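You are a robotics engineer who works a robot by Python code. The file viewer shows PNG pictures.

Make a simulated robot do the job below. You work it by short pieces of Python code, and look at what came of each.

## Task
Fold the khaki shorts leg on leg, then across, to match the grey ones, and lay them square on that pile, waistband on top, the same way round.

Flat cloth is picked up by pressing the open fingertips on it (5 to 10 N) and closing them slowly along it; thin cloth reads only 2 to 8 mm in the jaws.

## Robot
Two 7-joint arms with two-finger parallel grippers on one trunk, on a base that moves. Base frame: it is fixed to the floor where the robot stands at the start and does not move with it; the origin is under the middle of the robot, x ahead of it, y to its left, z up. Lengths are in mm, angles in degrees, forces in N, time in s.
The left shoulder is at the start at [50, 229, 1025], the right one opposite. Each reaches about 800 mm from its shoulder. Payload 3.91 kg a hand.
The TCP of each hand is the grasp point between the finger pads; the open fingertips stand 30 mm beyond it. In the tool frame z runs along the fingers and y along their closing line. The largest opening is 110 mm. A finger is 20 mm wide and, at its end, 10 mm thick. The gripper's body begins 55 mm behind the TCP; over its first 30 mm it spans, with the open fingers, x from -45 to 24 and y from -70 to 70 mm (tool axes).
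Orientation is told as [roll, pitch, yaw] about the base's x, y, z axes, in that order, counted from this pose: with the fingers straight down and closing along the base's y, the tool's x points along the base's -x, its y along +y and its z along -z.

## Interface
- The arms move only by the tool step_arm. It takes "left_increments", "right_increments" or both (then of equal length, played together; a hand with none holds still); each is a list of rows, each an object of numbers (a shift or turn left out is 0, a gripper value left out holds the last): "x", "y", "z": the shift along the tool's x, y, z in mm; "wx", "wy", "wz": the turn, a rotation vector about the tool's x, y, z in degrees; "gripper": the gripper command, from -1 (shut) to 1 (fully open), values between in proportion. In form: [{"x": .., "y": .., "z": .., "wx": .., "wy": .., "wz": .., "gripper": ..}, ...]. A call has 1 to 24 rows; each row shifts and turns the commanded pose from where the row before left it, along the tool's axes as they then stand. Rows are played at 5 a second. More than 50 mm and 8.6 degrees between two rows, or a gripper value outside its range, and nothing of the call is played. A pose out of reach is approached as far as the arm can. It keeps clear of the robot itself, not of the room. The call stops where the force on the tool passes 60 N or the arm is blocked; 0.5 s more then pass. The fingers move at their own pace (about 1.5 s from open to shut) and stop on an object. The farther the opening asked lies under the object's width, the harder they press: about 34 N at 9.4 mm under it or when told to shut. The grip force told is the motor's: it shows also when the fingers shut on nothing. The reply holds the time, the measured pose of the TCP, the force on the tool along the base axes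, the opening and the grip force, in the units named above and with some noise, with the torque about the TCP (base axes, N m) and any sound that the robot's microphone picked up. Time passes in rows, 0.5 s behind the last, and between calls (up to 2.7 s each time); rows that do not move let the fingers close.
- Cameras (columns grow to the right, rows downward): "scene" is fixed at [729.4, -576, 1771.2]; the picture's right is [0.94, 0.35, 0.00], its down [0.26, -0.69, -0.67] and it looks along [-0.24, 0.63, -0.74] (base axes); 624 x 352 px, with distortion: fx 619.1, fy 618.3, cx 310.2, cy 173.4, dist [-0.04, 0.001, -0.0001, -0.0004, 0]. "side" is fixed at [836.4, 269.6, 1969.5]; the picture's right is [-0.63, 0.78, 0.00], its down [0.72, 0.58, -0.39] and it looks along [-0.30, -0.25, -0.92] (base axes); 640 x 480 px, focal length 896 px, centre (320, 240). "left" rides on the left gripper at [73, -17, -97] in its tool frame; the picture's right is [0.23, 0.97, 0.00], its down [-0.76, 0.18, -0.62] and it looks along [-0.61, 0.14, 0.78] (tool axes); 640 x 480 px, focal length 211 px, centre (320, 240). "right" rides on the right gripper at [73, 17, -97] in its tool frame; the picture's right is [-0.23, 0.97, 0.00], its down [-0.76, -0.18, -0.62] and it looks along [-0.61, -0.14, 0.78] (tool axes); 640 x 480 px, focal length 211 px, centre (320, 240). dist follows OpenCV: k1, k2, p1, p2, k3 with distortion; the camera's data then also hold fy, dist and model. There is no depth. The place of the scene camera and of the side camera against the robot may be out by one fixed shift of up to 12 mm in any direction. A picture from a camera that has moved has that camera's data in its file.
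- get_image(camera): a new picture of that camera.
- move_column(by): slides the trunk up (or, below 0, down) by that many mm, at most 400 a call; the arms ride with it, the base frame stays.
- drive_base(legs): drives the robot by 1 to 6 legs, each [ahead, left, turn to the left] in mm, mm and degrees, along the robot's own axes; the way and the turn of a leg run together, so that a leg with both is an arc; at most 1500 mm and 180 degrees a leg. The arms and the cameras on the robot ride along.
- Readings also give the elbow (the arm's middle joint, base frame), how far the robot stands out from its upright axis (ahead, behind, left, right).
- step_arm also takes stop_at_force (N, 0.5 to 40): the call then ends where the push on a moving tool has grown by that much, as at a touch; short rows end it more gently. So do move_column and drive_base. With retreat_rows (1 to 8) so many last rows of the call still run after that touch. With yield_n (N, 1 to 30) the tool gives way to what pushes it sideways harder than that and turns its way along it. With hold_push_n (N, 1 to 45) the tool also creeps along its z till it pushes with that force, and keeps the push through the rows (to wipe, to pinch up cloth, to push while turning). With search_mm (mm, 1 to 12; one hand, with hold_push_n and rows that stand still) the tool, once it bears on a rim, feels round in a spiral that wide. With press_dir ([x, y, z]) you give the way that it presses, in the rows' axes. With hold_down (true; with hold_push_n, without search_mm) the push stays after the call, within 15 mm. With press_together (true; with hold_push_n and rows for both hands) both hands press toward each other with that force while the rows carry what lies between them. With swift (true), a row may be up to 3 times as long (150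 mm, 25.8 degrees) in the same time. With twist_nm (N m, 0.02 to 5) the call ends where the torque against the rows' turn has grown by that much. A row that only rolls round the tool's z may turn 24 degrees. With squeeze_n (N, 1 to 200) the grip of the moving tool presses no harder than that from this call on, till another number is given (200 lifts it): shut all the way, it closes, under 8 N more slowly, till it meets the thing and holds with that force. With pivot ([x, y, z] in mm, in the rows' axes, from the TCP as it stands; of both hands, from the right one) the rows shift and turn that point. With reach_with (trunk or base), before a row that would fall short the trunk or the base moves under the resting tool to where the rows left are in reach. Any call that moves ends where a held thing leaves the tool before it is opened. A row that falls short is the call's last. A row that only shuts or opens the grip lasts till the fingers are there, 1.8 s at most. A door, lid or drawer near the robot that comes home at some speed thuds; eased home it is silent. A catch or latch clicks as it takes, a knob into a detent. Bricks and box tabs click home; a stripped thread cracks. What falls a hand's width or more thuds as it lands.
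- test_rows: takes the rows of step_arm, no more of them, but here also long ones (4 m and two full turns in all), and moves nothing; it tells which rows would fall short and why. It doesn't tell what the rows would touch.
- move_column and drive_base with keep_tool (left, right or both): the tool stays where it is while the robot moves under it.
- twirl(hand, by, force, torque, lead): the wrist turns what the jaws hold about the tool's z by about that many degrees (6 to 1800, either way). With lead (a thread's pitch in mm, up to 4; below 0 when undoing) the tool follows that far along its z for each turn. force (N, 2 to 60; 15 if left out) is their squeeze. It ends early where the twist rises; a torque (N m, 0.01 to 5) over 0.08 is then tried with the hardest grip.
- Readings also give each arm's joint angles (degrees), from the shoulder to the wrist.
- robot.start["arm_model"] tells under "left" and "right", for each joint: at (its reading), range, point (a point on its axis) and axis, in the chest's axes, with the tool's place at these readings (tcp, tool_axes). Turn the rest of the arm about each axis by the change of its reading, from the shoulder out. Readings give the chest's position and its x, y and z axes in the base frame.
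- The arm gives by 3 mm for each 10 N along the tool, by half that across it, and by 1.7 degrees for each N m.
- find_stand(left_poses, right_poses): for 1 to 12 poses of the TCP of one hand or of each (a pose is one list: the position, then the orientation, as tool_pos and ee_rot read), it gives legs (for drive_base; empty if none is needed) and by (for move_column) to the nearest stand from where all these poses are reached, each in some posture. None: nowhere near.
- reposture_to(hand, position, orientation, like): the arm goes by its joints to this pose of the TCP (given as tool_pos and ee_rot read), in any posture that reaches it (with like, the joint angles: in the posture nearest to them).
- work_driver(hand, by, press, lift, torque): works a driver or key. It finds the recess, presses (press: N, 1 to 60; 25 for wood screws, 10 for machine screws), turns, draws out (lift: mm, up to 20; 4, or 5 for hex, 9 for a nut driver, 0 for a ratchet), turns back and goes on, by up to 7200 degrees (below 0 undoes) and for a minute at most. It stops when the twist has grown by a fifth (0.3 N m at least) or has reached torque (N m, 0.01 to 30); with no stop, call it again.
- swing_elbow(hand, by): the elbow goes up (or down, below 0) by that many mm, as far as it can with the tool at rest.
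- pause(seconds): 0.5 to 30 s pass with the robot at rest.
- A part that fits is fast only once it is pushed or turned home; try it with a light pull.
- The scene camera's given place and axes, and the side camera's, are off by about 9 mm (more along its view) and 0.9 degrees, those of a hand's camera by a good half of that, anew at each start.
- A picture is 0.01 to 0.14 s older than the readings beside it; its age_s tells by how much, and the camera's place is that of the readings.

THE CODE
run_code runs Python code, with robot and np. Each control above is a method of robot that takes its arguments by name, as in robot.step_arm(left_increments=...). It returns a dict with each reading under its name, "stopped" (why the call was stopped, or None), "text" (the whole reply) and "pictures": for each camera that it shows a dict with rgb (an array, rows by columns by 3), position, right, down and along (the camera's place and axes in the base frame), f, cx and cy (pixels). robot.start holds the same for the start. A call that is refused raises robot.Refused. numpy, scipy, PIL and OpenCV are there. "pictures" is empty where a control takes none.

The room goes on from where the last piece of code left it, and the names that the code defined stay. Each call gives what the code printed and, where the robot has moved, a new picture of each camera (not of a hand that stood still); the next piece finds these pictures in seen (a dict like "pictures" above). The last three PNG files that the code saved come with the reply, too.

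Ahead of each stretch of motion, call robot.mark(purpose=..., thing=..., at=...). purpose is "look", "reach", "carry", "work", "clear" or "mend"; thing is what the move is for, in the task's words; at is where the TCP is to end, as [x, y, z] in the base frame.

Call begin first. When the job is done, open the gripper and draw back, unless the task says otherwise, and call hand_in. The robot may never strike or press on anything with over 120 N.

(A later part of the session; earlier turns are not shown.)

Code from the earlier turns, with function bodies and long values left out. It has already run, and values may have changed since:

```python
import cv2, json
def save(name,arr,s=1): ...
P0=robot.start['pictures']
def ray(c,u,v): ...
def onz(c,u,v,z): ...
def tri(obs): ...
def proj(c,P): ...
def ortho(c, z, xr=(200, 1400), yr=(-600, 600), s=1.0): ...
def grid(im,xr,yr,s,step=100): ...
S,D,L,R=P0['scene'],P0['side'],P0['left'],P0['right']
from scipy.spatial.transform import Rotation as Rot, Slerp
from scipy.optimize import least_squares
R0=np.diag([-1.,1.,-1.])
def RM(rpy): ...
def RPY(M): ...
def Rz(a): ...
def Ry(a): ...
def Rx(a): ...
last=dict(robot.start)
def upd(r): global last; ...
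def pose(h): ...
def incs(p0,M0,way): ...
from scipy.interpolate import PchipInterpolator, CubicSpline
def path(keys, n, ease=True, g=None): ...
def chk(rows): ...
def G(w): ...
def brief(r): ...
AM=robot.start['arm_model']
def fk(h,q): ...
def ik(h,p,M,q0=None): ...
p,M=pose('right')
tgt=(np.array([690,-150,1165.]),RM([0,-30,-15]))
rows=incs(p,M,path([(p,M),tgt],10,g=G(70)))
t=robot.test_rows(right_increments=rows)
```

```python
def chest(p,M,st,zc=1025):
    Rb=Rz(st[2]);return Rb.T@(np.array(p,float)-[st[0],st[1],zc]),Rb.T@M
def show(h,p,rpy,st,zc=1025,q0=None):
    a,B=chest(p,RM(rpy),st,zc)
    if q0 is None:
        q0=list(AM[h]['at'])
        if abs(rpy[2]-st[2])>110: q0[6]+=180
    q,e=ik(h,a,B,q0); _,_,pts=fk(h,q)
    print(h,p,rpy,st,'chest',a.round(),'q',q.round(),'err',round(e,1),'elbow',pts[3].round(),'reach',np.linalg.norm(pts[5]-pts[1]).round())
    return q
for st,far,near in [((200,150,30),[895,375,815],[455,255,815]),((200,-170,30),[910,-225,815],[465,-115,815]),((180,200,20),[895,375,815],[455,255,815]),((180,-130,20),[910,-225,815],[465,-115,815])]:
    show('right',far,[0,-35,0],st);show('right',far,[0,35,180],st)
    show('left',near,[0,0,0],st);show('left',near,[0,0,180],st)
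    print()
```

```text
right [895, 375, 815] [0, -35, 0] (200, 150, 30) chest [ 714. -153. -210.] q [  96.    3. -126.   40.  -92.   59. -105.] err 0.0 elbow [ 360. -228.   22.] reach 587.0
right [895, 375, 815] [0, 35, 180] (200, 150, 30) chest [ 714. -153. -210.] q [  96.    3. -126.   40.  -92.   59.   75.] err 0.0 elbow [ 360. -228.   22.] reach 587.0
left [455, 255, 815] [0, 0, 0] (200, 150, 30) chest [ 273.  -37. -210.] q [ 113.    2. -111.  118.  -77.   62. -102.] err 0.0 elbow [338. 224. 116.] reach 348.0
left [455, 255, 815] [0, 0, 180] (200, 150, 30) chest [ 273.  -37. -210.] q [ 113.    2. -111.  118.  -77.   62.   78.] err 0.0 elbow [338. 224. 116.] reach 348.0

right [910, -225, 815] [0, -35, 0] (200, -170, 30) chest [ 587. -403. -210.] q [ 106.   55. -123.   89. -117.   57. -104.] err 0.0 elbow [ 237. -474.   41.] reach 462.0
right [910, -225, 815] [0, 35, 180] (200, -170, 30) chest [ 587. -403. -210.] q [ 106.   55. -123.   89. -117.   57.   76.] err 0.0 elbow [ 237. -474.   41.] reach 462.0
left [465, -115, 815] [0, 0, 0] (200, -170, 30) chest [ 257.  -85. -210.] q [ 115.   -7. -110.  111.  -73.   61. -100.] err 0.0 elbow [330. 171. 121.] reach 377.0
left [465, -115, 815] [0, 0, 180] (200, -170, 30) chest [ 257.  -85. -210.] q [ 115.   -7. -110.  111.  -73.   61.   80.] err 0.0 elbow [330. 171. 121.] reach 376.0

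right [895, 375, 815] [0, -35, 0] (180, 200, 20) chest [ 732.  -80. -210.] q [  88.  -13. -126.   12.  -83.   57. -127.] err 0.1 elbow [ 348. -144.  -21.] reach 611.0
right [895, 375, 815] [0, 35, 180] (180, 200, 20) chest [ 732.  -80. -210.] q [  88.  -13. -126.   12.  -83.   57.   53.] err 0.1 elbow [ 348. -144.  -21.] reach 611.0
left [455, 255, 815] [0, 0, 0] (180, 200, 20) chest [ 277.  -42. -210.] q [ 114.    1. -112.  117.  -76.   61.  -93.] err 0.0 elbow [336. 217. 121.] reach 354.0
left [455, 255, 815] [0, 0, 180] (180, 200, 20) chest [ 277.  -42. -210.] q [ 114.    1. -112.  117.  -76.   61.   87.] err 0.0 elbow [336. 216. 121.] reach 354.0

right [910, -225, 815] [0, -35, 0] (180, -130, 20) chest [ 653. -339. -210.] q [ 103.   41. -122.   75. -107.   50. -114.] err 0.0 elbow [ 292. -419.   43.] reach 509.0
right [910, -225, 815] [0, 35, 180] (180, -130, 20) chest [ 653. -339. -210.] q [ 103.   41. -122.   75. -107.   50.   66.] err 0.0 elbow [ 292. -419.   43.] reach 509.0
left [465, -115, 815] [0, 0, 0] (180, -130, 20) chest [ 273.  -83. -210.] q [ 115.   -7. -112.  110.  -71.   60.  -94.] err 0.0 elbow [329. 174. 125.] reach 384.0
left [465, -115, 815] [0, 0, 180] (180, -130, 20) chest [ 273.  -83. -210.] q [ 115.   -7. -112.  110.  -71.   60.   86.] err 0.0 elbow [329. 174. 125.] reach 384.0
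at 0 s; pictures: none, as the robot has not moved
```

```python
def handcam(h,p,M):
    c=P0[h];p0=np.array(robot.start[h+'_tool_pos']);M0=RM(robot.start[h+'_ee_rot'])
    T=M@M0.T
    return dict(position=np.array(p)+T@(c['position']-p0),right=T@c['right'],down=T@c['down'],along=T@c['along'],f=c['f'],cx=320,cy=240)
pile=[[990,-230,830],[1270,-230,830],[1270,90,830],[990,90,830]]
for tp,rpy in [([650,-150,1150],[0,-30,-15]),([650,-150,1150],[0,-30,0]),([660,-130,1130],[0,-35,0]),([670,-130,1140],[0,-40,0]),([670,-130,1140],[0,-40,-10])]:
    c=handcam('right',tp,RM(rpy)); print(tp,rpy,proj(c,pile)[0].round().tolist()); show('right',tp,rpy,(0,0,0))
```

```text
[650, -150, 1150] [0, -30, -15] [[336.0, 174.0], [364.0, 215.0], [461.0, 184.0], [477.0, 115.0]]
right [650, -150, 1150] [0, -30, -15] (0, 0, 0) chest [ 650. -150.  125.] q [ 126.    6. -112.   35.  -75.   87. -140.] err 0.0 elbow [ 305. -242.  177.] reach 594.0
[650, -150, 1150] [0, -30, 0] [[302.0, 179.0], [322.0, 223.0], [407.0, 207.0], [428.0, 150.0]]
right [650, -150, 1150] [0, -30, 0] (0, 0, 0) chest [ 650. -150.  125.] q [ 126.   11. -108.   40.  -73.   84. -153.] err 0.0 elbow [ 303. -269.  175.] reach 587.0
[660, -130, 1130] [0, -35, 0] [[291.0, 169.0], [314.0, 212.0], [401.0, 195.0], [422.0, 138.0]]
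right [660, -130, 1130] [0, -35, 0] (0, 0, 0) chest [ 660. -130.  105.] q [ 125.   12. -109.   48.  -77.   76. -146.] err 0.0 elbow [ 305. -278.  171.] reach 573.0
[670, -130, 1140] [0, -40, 0] [[284.0, 147.0], [310.0, 193.0], [399.0, 174.0], [422.0, 112.0]]
right [670, -130, 1140] [0, -40, 0] (0, 0, 0) chest [ 670. -130.  115.] q [ 126.   13. -109.   50.  -80.   72. -144.] err 0.0 elbow [ 303. -281.  173.] reach 571.0
[670, -130, 1140] [0, -40, -10] [[308.0, 145.0], [338.0, 188.0], [434.0, 160.0], [456.0, 88.0]]
right [670, -130, 1140] [0, -40, -10] (0, 0, 0) chest [ 670. -130.  115.] q [ 126.    9. -113.   47.  -81.   75. -135.] err 0.0 elbow [ 303. -260.  177.] reach 576.0
at 0 s; pictures: none, as the robot has not moved
```

```python
p,M=pose('right')
tgt=(np.array([700,-140,1135.]),RM([0,-40,-5]))
rows=incs(p,M,path([(p,M),tgt],10))
print(chk(rows))
t=robot.test_rows(right_increments=rows);print(t['text'])
if 'short' not in t['text']:
    robot.mark(purpose='look',thing='grey shorts on the pile',at=tgt[0].tolist())
    r=upd(robot.step_arm(right_increments=rows));brief(r)
    R1=robot.get_image(camera='right')['pictures']['right']
    save('c1.png',R1['rgb'][40:280,220:520],5)
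```

```text
(np.float64(43.8287438873057), np.float64(4.753469236154541))
every row is in reach
stopped None
clock 2.5
left_tool_pos [495.0, 289.2, 1068.3]
left_ee_rot [-0.4, 0.3, 0.3]
left_force [0.0, -0.2, -0.3]
left_grip_width 110.2
left_grasp_force 0.1
left_joint angles [135.2, 40.4, -119.9, 75.3, -58.2, 100.6, -150.8]
left_elbow [231.0, 417.0, 1193.0]
right_tool_pos [699.3, -140.4, 1134.5]
right_ee_rot [0.1, -39.8, -5.0]
right_force [-0.1, 0.7, 0.2]
right_grip_width 110.2
right_grasp_force 0.0
right_joint angles [119.6, 6.6, -102.9, 33.7, -86.8, 75.4, -148.0]
right_elbow [322.0, -245.1, 1174.0]
robot x, y, heading [5.1, -1.6, -0.1]
chest position [-0.0, -0.1, 1024.4]
trunk travel left (down, up) [-245.0, 258.0]
at 2 s; pictures: scene, right, side, c1.png
```

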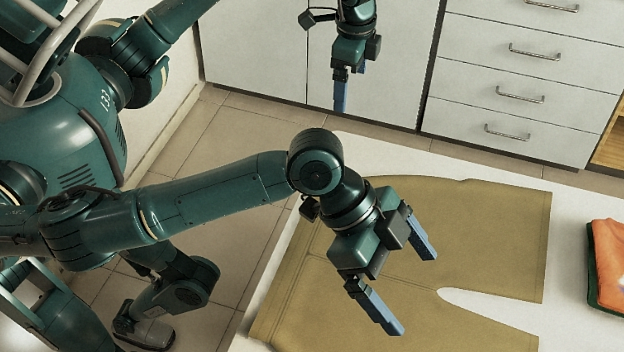

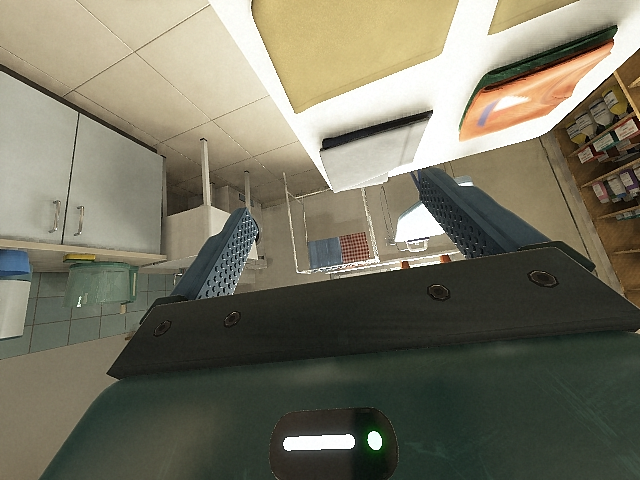

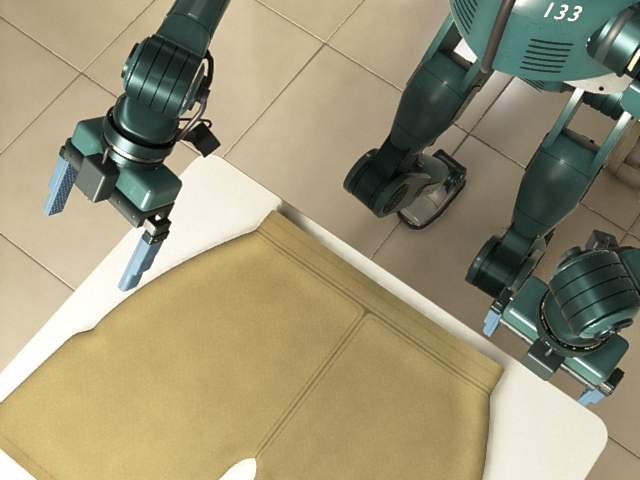

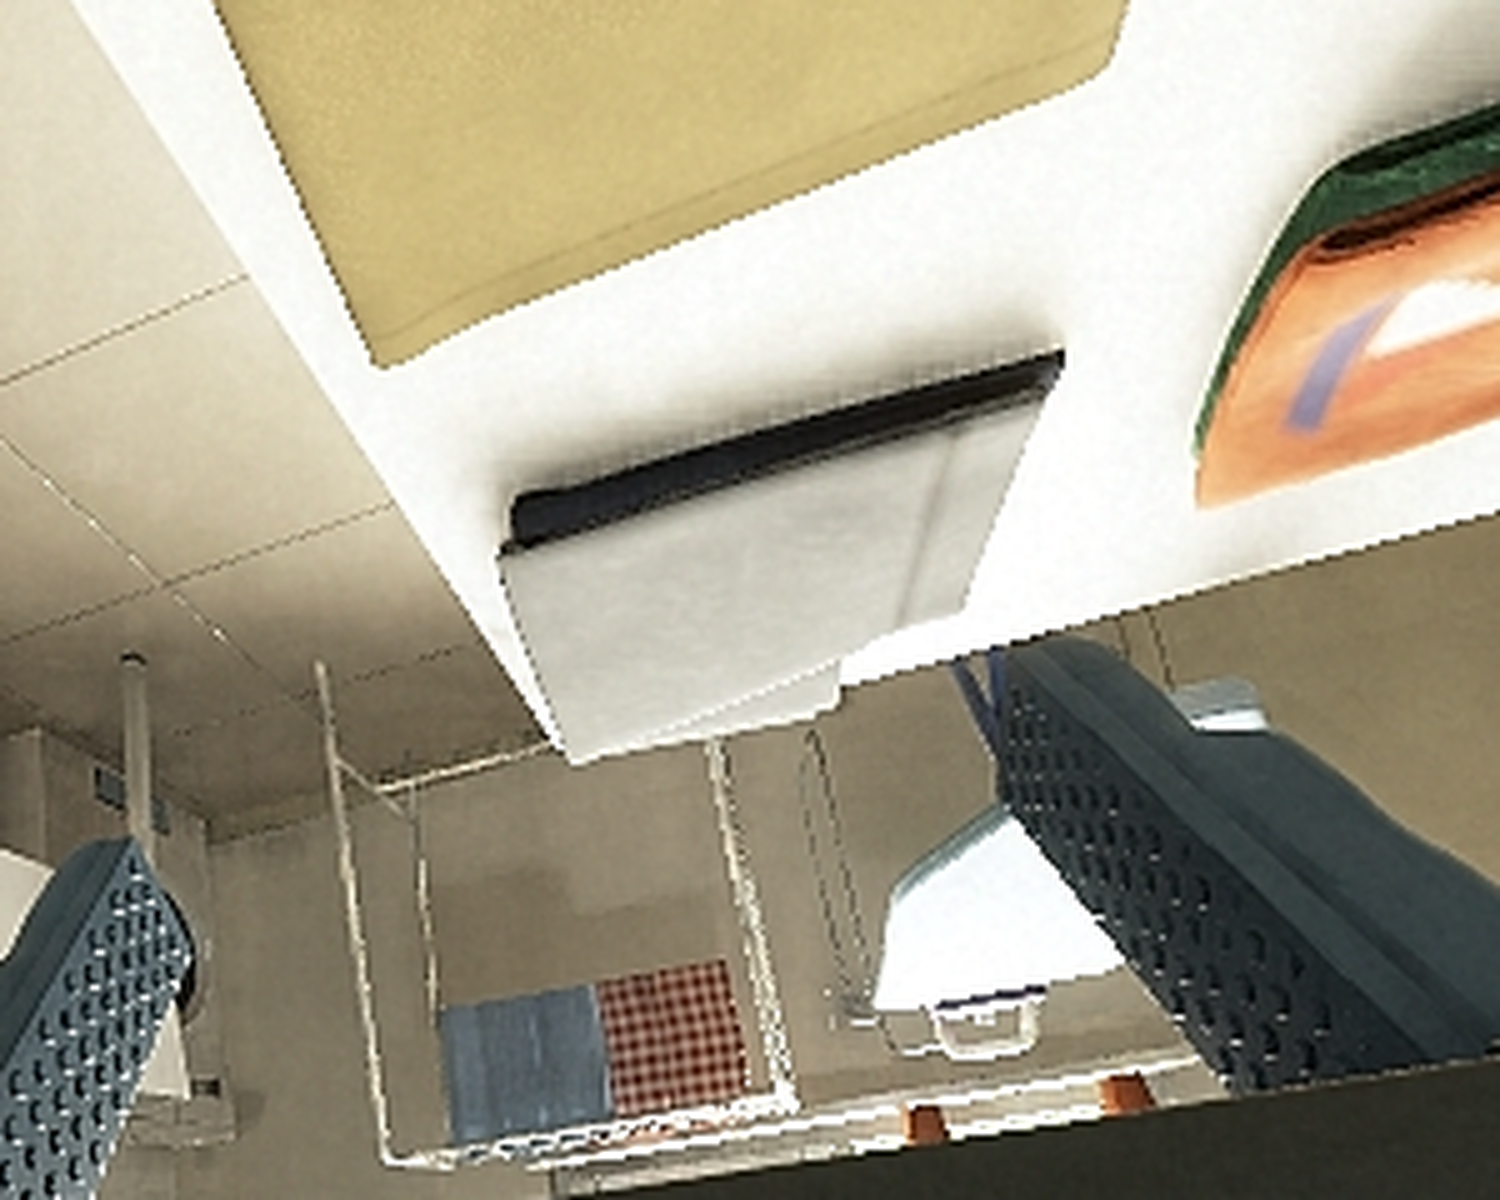

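```python
def avgpic(cam,n=4):
    ps=[robot.get_image(camera=cam)['pictures'][cam] for i in range(n)]
    c=dict(ps[-1]);c['rgb']=np.mean([q['rgb'].astype(float) for q in ps],0).round().astype(np.uint8)
    return c
R1=avgpic('right',6);S1=avgpic('scene',4);D1=avgpic('side',4)
print('inner hem L',tri([(S,542.5,303),(R1,488,35)]),'inner hem R',tri([(S,538.5,336.5),(R1,442,54)]))
xr=(800,1500);yr=(-350,450);s=1.5
save('o1.png',grid(ortho(R1,815,xr,yr,s),xr,yr,s))
c=R1['rgb'][100:200,310:445].astype(float)
c=np.clip((c-120)*1.9,0,255).astype(np.uint8)
save('c1.png',c,10)
```

```text
inner hem L (array([921.89973296, 120.59861708, 799.23041412]), [16.0, 16.0]) inner hem R (array([925.93182047,  53.02868651, 796.96358651]), [17.2, 17.2])
at 2 s; pictures: o1.png, c1.png
```

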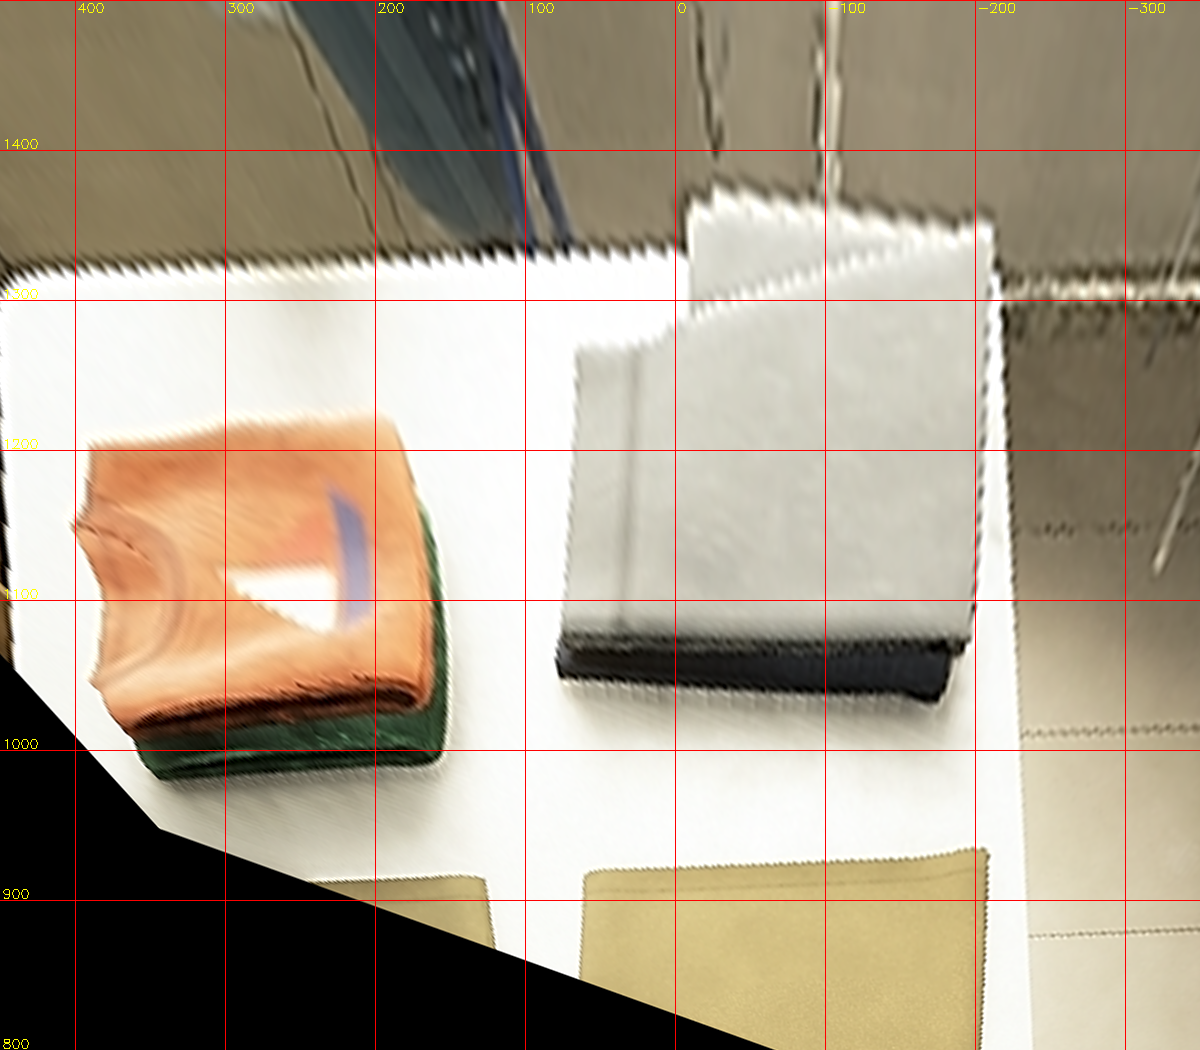

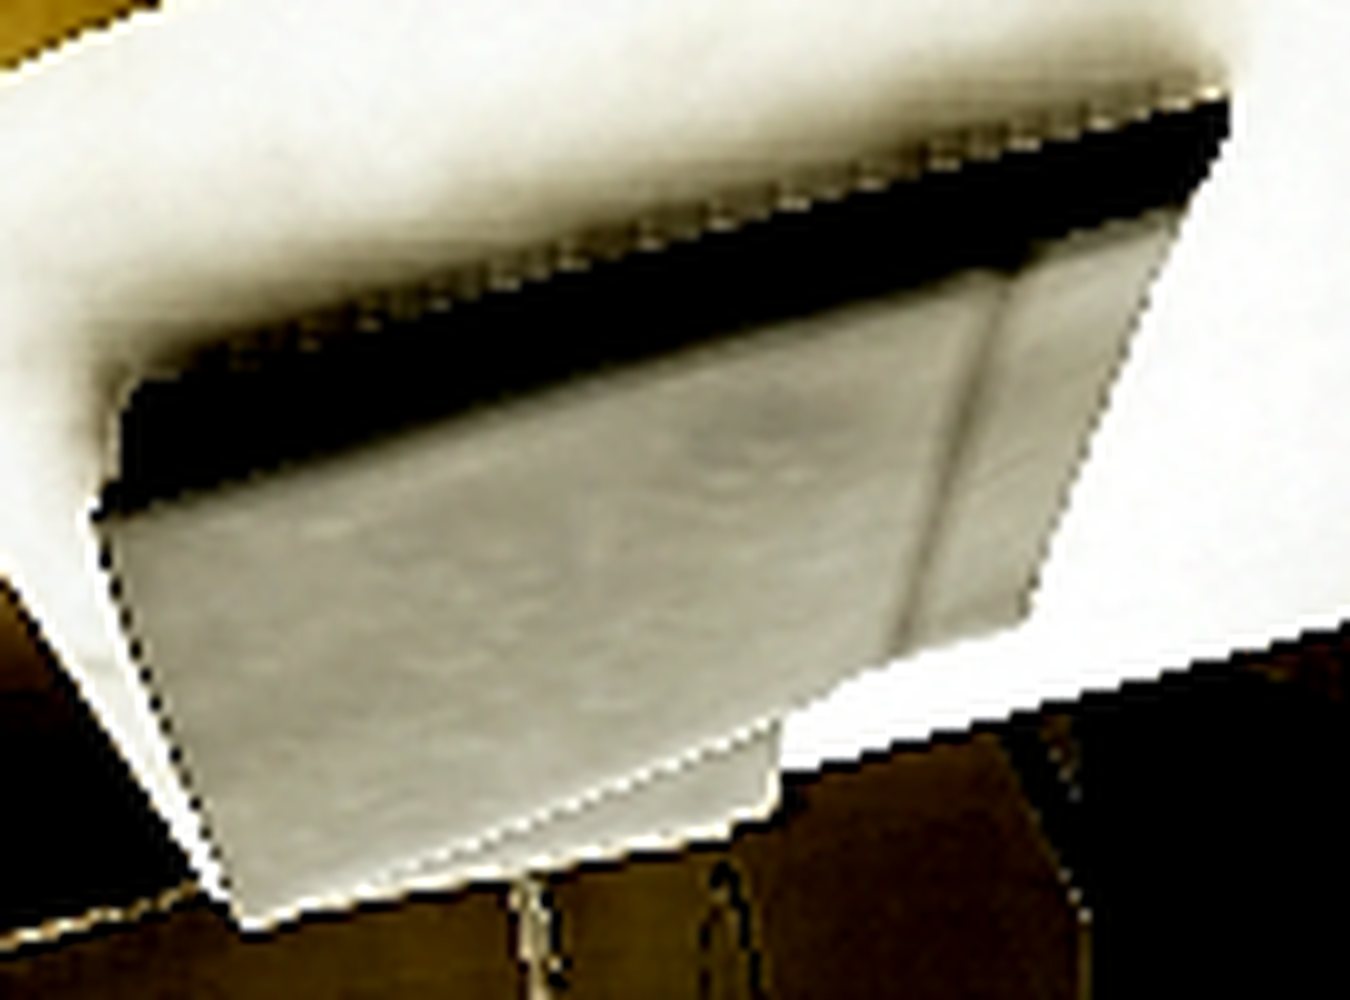

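```python
def tiles(items,half=16,s=9,cols=5):
    out=[]
    for name,c,u,v in items:
        u0,v0=int(round(u))-half,int(round(v))-half
        a=cv2.copyMakeBorder(c['rgb'],50,50,50,50,cv2.BORDER_CONSTANT)[v0+50:v0+50+2*half,u0+50:u0+50+2*half]
        a=cv2.resize(a,None,fx=s,fy=s,interpolation=cv2.INTER_CUBIC)
        x,y=int((u-u0+.5)*s),int((v-v0+.5)*s)
        cv2.drawMarker(a,(x,y),(255,0,0),cv2.MARKER_CROSS,12,1)
        cv2.putText(a,name,(3,14),0,.5,(0,0,255),2)
        out.append(a)
    while len(out)%cols: out.append(np.zeros_like(out[0]))
    return np.vstack([np.hstack(out[i:i+cols]) for i in range(0,len(out),cols)])
cams=dict(S=S,D=D,L=L,R=R,R1=R1,S1=S1,D1=D1)
obs=dict(
 junc=dict(S=(309,254),D=(365.5,311),L=(177,104)),
 WL=dict(S=(318,175.5),D=(504,368),L=(313,101),R=(573.5,152)),
 WL2=dict(S=(336,180),D=(490,395),L=(311,131),R=(563,174)),
 WR=dict(S=(249,335),D=(274,210),R=(331,207.5)),
 WR2=dict(S=(269,343),D=(256,230),R=(335,224),L=(16,70)),
 crotch=dict(S=(437,291),D=(255,458)),
 HLi=dict(S=(542,303),R1=(488,35)),
 HRi=dict(S=(538.5,336.5),R1=(442,54)),
 HRo=dict(R1=(296,113.5),L=(82,280)),
 nL=dict(S=(461,181),L=(332,255)),
 nR=dict(D=(92,330),L=(51,215)),
 HLo=dict(S=(552,192)))
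save('c1.png',tiles([(k+' '+c,cams[c],*uv) for k,o in obs.items() for c,uv in o.items()],cols=6,s=8))
def tips(p,M,w=110): return [p+M@np.array([0,sg*(w/2+5),30]) for sg in(-1,1)]
pl,Ml=np.array(robot.start['left_tool_pos']),RM(robot.start['left_ee_rot'])
pr,Mr=np.array(robot.start['right_tool_pos']),RM(robot.start['right_ee_rot'])
pr1,Mr1=pose('right')
it=[]
for nm,cs,(p,M) in [('l',('S','D','L'),(pl,Ml)),('r0',('S','D','R'),(pr,Mr)),('r1',('S1','D1'),(pr1,Mr1))]:
    for i,t in enumerate(tips(p,M)):
        for c in cs:
            uv=proj(cams[c],t)[0][0]; it.append((f'{nm}{i} {c}',cams[c],*uv)); print(nm,i,c,uv.round(1))
save('c2.png',tiles(it,half=24,s=6,cols=4))
```

```text
l 0 S [345.8 102.1]
l 0 D [489.3 328.7]
l 0 L [230.9 190.5]
l 1 S [365.2  63.4]
l 1 D [583.4 397.4]
l 1 L [400.8 225.1]
r0 0 S [152.4 250.1]
r0 0 D [299.6  40.7]
r0 0 R [239.8 227.3]
r0 1 S [190.9 191. ]
r0 1 D [375.8  91.8]
r0 1 R [409.9 192.7]
r1 0 S1 [408.7 325.2]
r1 0 D1 [ 45.9 215.1]
r1 1 S1 [439.7 249.7]
r1 1 D1 [121.  289.5]
at 2 s; pictures: c1.png, c2.png
```

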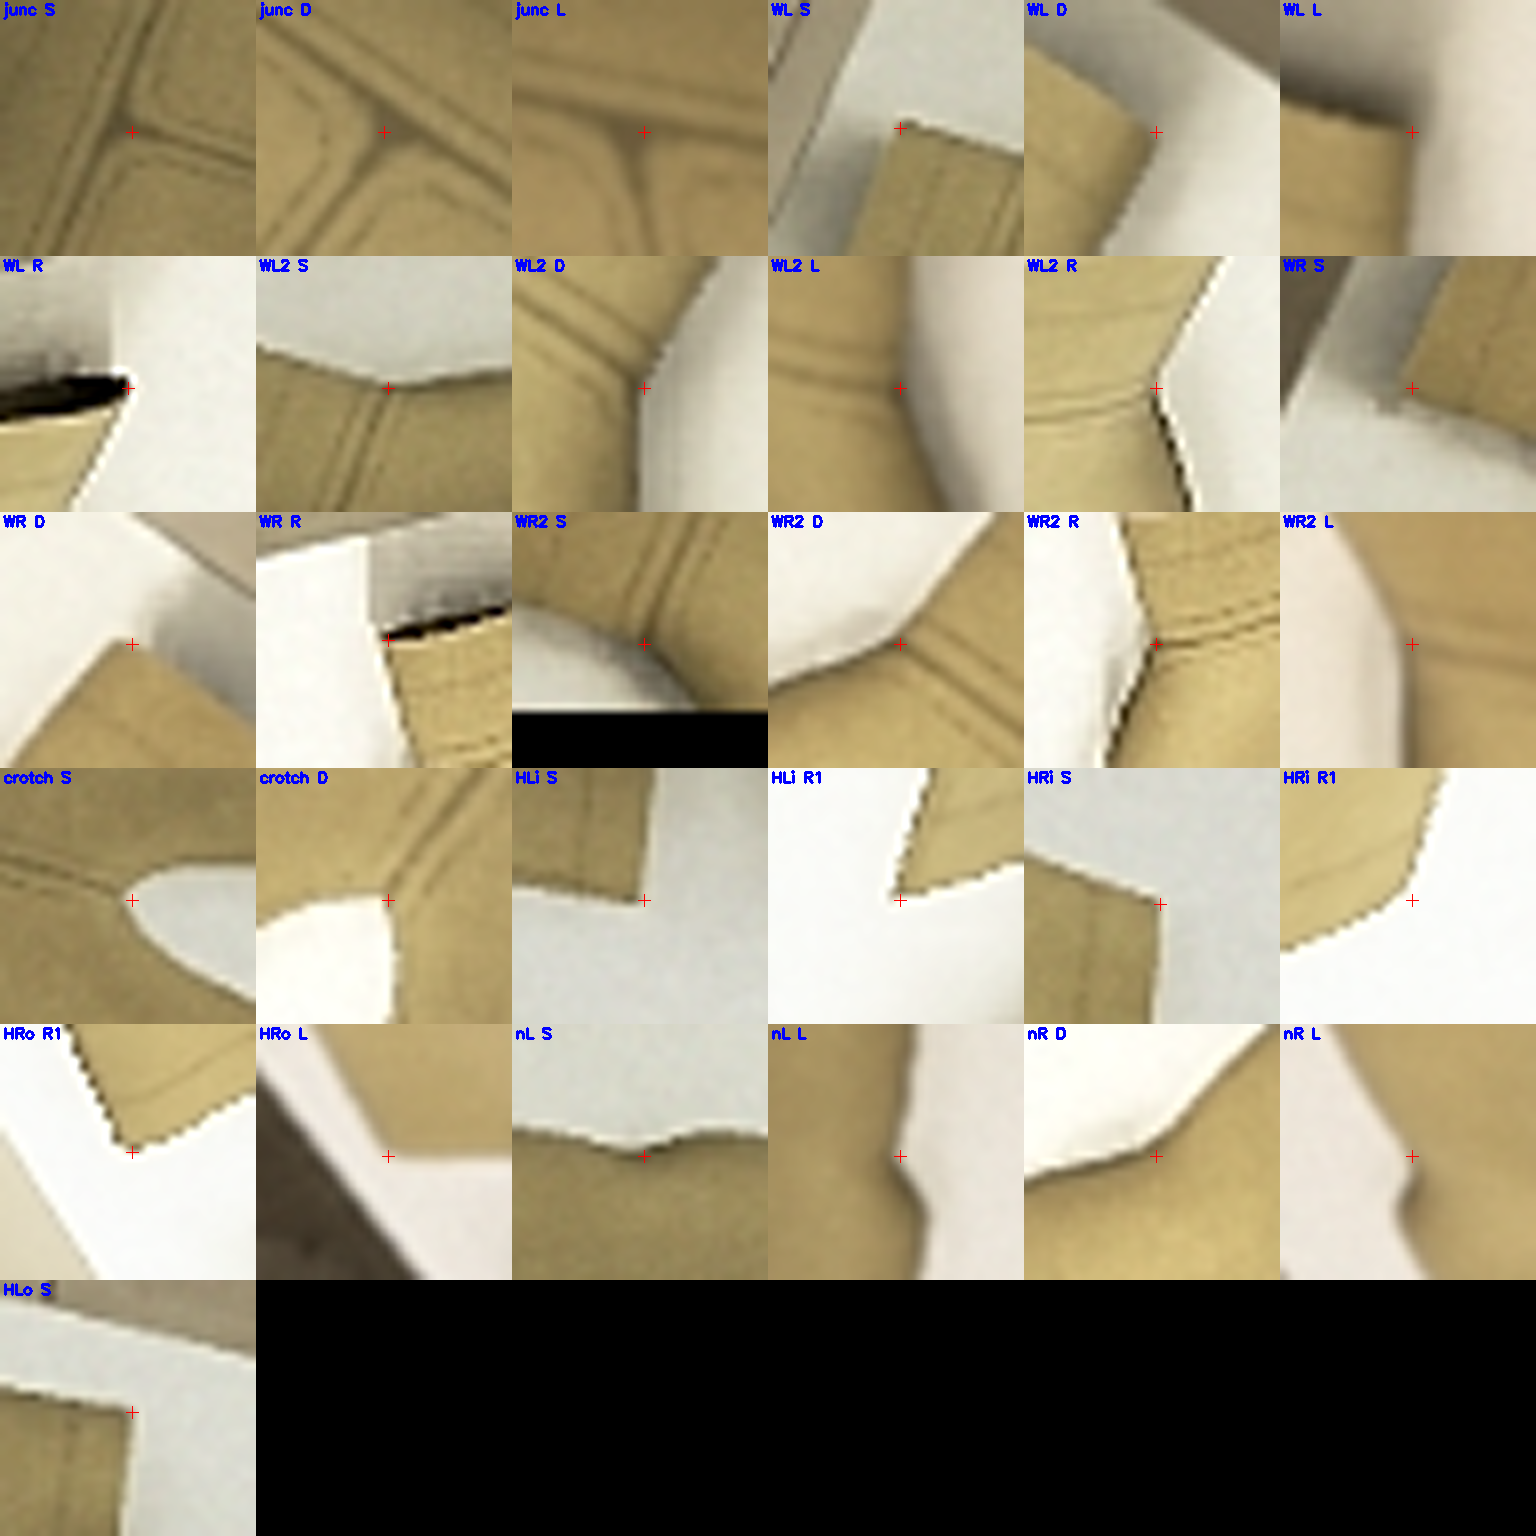

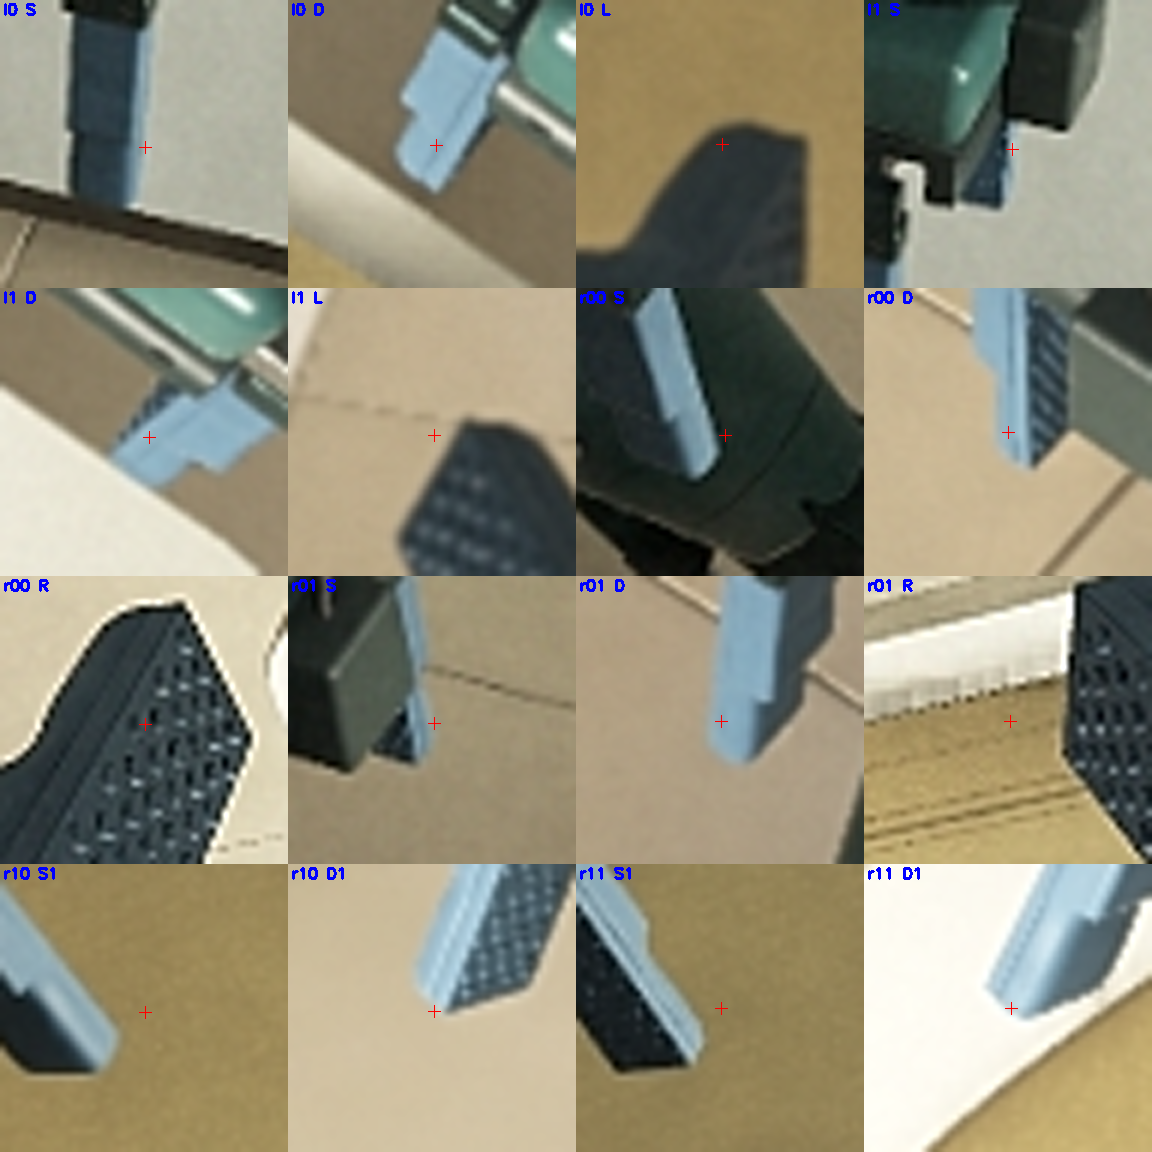

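```python
obs=dict(
 junc=dict(S=(307.7,253.5),D=(367,311.3),L=(175.5,103.5)),
 WL=dict(S=(318,174.5),D=(504,368.5),L=(313,101),R=(573.5,152)),
 WL2=dict(S=(336,180),D=(489.5,393.5),L=(311,131.5),R=(563,173.5)),
 WR=dict(S=(246.5,336),D=(272.7,209.3),R=(330.7,207.5)),
 WR2=dict(S=(268.5,342.7),D=(256,229.5),R=(335,224),L=(15.5,70)),
 crotch=dict(S=(436,290.5),D=(255,457.3)),
 HLi=dict(S=(541.7,303.3),R1=(487.3,34.7)),
 HRi=dict(S=(538.5,336),R1=(441.3,52.3)),
 HRo=dict(R1=(295.3,113.3),L=(82,280)),
 nL=dict(S=(460,181),L=(331,255)),
 nR=dict(D=(92,329),L=(51,215.5)))
def tp(p,M,fb,sg,w=110): return p+M@np.array([fb*10,sg*w/2,30])
known=[('S',tp(pl,Ml,-1,-1),(344.5,111)),('D',tp(pl,Ml,-1,-1),(489.5,336.5)),('L',tp(pl,Ml,1,-1),(244.9,189.2)),
('S',tp(pl,Ml,-1,1),(363.5,73.1)),('D',tp(pl,Ml,-1,1),(576.9,400.6)),('L',tp(pl,Ml,1,1),(406.1,222.4)),('L',tp(pl,Ml,-1,1),(394.8,242.6)),
('S',tp(pr,Mr,-1,-1),(151.2,254.6)),('D',tp(pr,Mr,-1,-1),(303.3,46.7)),('R',tp(pr,Mr,1,-1),(246.3,207.1)),('R',tp(pr,Mr,-1,-1),(257.8,229.5)),
('S',tp(pr,Mr,-1,1),(188.1,198.2)),('D',tp(pr,Mr,-1,1),(373.6,95.8)),('R',tp(pr,Mr,-1,1),(418.7,197.9)),('R',tp(pr,Mr,1,1),(420.5,169)),
('S',tp(pr1,Mr1,-1,-1),(404.2,330.2)),('D',tp(pr1,Mr1,-1,-1),(47.9,215.4)),('D',tp(pr1,Mr1,1,-1),(61.9,210.8)),
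('S',tp(pr1,Mr1,-1,1),(434.5,259.5)),('S',tp(pr1,Mr1,1,1),(422.9,260.5)),('D',tp(pr1,Mr1,-1,1),(116.8,286.2))]
def corr(c,e):
    A=np.stack([c['right'],c['down'],c['along']],1)
    B=A@Rot.from_rotvec(e[3:],degrees=True).as_matrix()
    d=dict(c);d['position']=np.array(c['position'])+A@e[:3];d['right'],d['down'],d['along']=B.T
    return d
ci=dict(S=0,D=1,L=2,R=3,R1=3);names=list(obs)
X0=np.concatenate([tri([(cams[c],*uv) for c,uv in obs[n].items()])[0] for n in names])
def res(v):
    E=v[:24].reshape(4,6);X=v[24:].reshape(-1,3);out=[]
    cc={k:corr(cams[k],E[i]) for k,i in ci.items()}
    for n,x in zip(names,X):
        for c,uv in obs[n].items(): out+=list((proj(cc[c],x)[0][0]-uv)/0.9)
    for c,x,uv in known: out+=list((proj(cc[c],x)[0][0]-uv)/2.0)
    out+=list((E[:2,:3]/10).ravel())+list((E[:2,3:]/0.7).ravel())+list((E[2:,:3]/4).ravel())+list((E[2:,3:]/0.5).ravel())
    zs=[X[names.index(n),2] for n in('junc','crotch','HLi','HRi')]
    out+=list((np.array(zs)-np.mean(zs))/2)
    return np.array(out)
sol=least_squares(res,np.r_[np.zeros(24),X0])
E=sol.x[:24].reshape(4,6);print(E.round(2),np.sqrt(np.mean(sol.fun**2)))
X=dict(zip(names,sol.x[24:].reshape(-1,3)))
for n in names: print(n,X[n].round(1))
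EC=dict(scene=E[0],side=E[1],left=E[2],right=E[3])
def C(name,c): return corr(c,EC[name])
zt=np.mean([X[n][2] for n in('junc','crotch','HLi','HRi')]);print(zt,'HLo',onz(C('scene',S),552,191.7,zt))
xr=(350,1400);yr=(-350,500);s=0.7
ims=[grid(ortho(c,zt,xr,yr,s),xr,yr,s) for c in (C('scene',S),C('side',D),C('left',L),C('right',R1))]
save('o1.png',np.vstack([np.hstack(ims[:2]),np.hstack(ims[2:])]))
```

```text
[[ 6.45 -1.73  0.14  0.48  0.37 -0.92]
 [ 1.98  3.75 -5.71  0.08 -0.4  -0.31]
 [-4.29 -5.85 -0.39  0.37  0.16  0.27]
 [-6.95  4.32  7.29 -0.05 -0.09 -0.25]] 0.4933141918226651
junc [498.4  71.3 802.1]
WL [448.8 263.1 810.6]
WL2 [487.4 267.9 806.1]
WR [ 464.8 -128.6  805.3]
WR2 [ 505.  -126.3  805. ]
crotch [746.1  82.2 801.5]
HLi [932.8 125.5 802. ]
HRi [935.4  56.7 801.6]
HRo [ 950.2 -221.7  806. ]
nL [731.6 366.8 799.6]
nR [ 756.6 -203.9  801.1]
801.7749558150142 HLo [920.38946773 408.39418454 801.77495582]
at 2 s; pictures: o1.png
```

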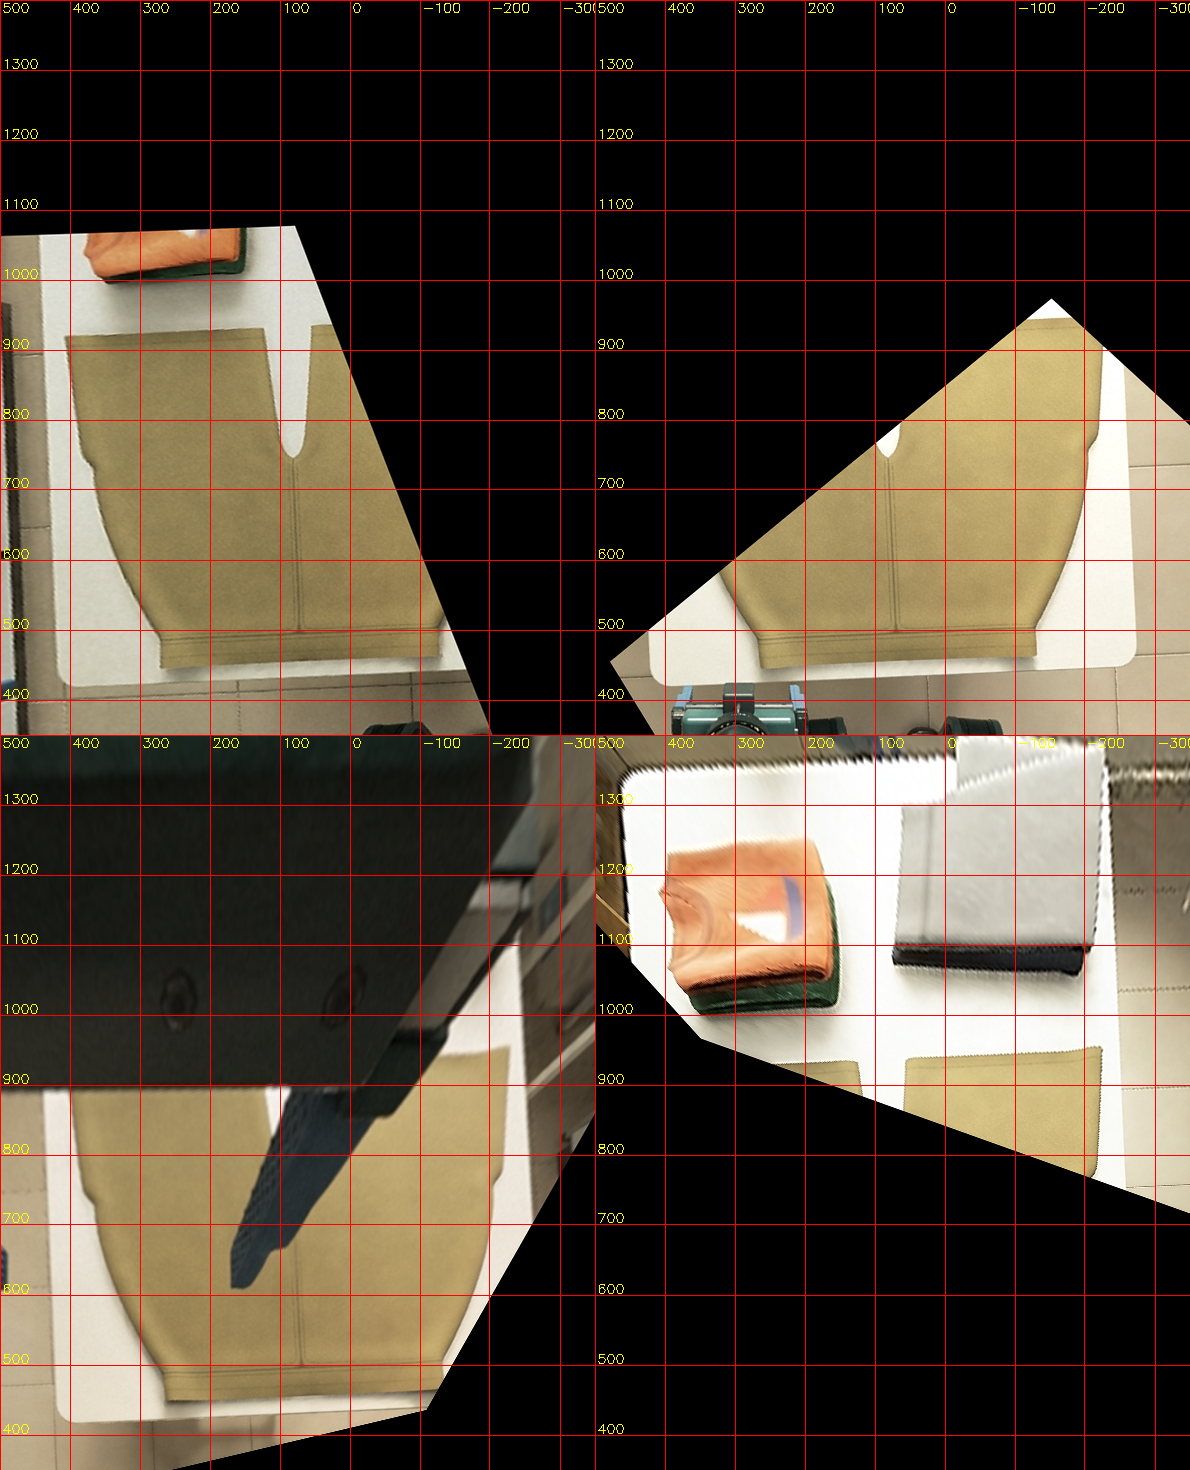

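```python
Sc,Dc,Lc,Rc=C('scene',S1),C('side',D1),C('left',L),C('right',R)
save('c1.png',S1['rgb'][0:352,0:260],4)
save('c2.png',D1['rgb'][0:330,320:640],4)
save('c3.png',R['rgb'][0:210,250:640],4)
print('R knee',tri([(Dc,375,183),(Rc,296,25)]))
print('L knee',tri([(Sc,195,283),(Dc,497,268),(Rc,412,-5)]))
for uv in [(306,135),(433,95)]: print(onz(Rc,*uv,0))
```

```text
R knee (array([ 161.68346556, -146.58736334,  400.04704572]), [4.6, 4.6])
L knee (array([170.37362014, 137.25441906, 416.62944351]), [1.1, 3.8, 3.4])
[ 486.94804141 -227.84544842    0.        ]
[453.71422552 375.63586975   0.        ]
at 2 s; pictures: c1.png, c2.png, c3.png
```

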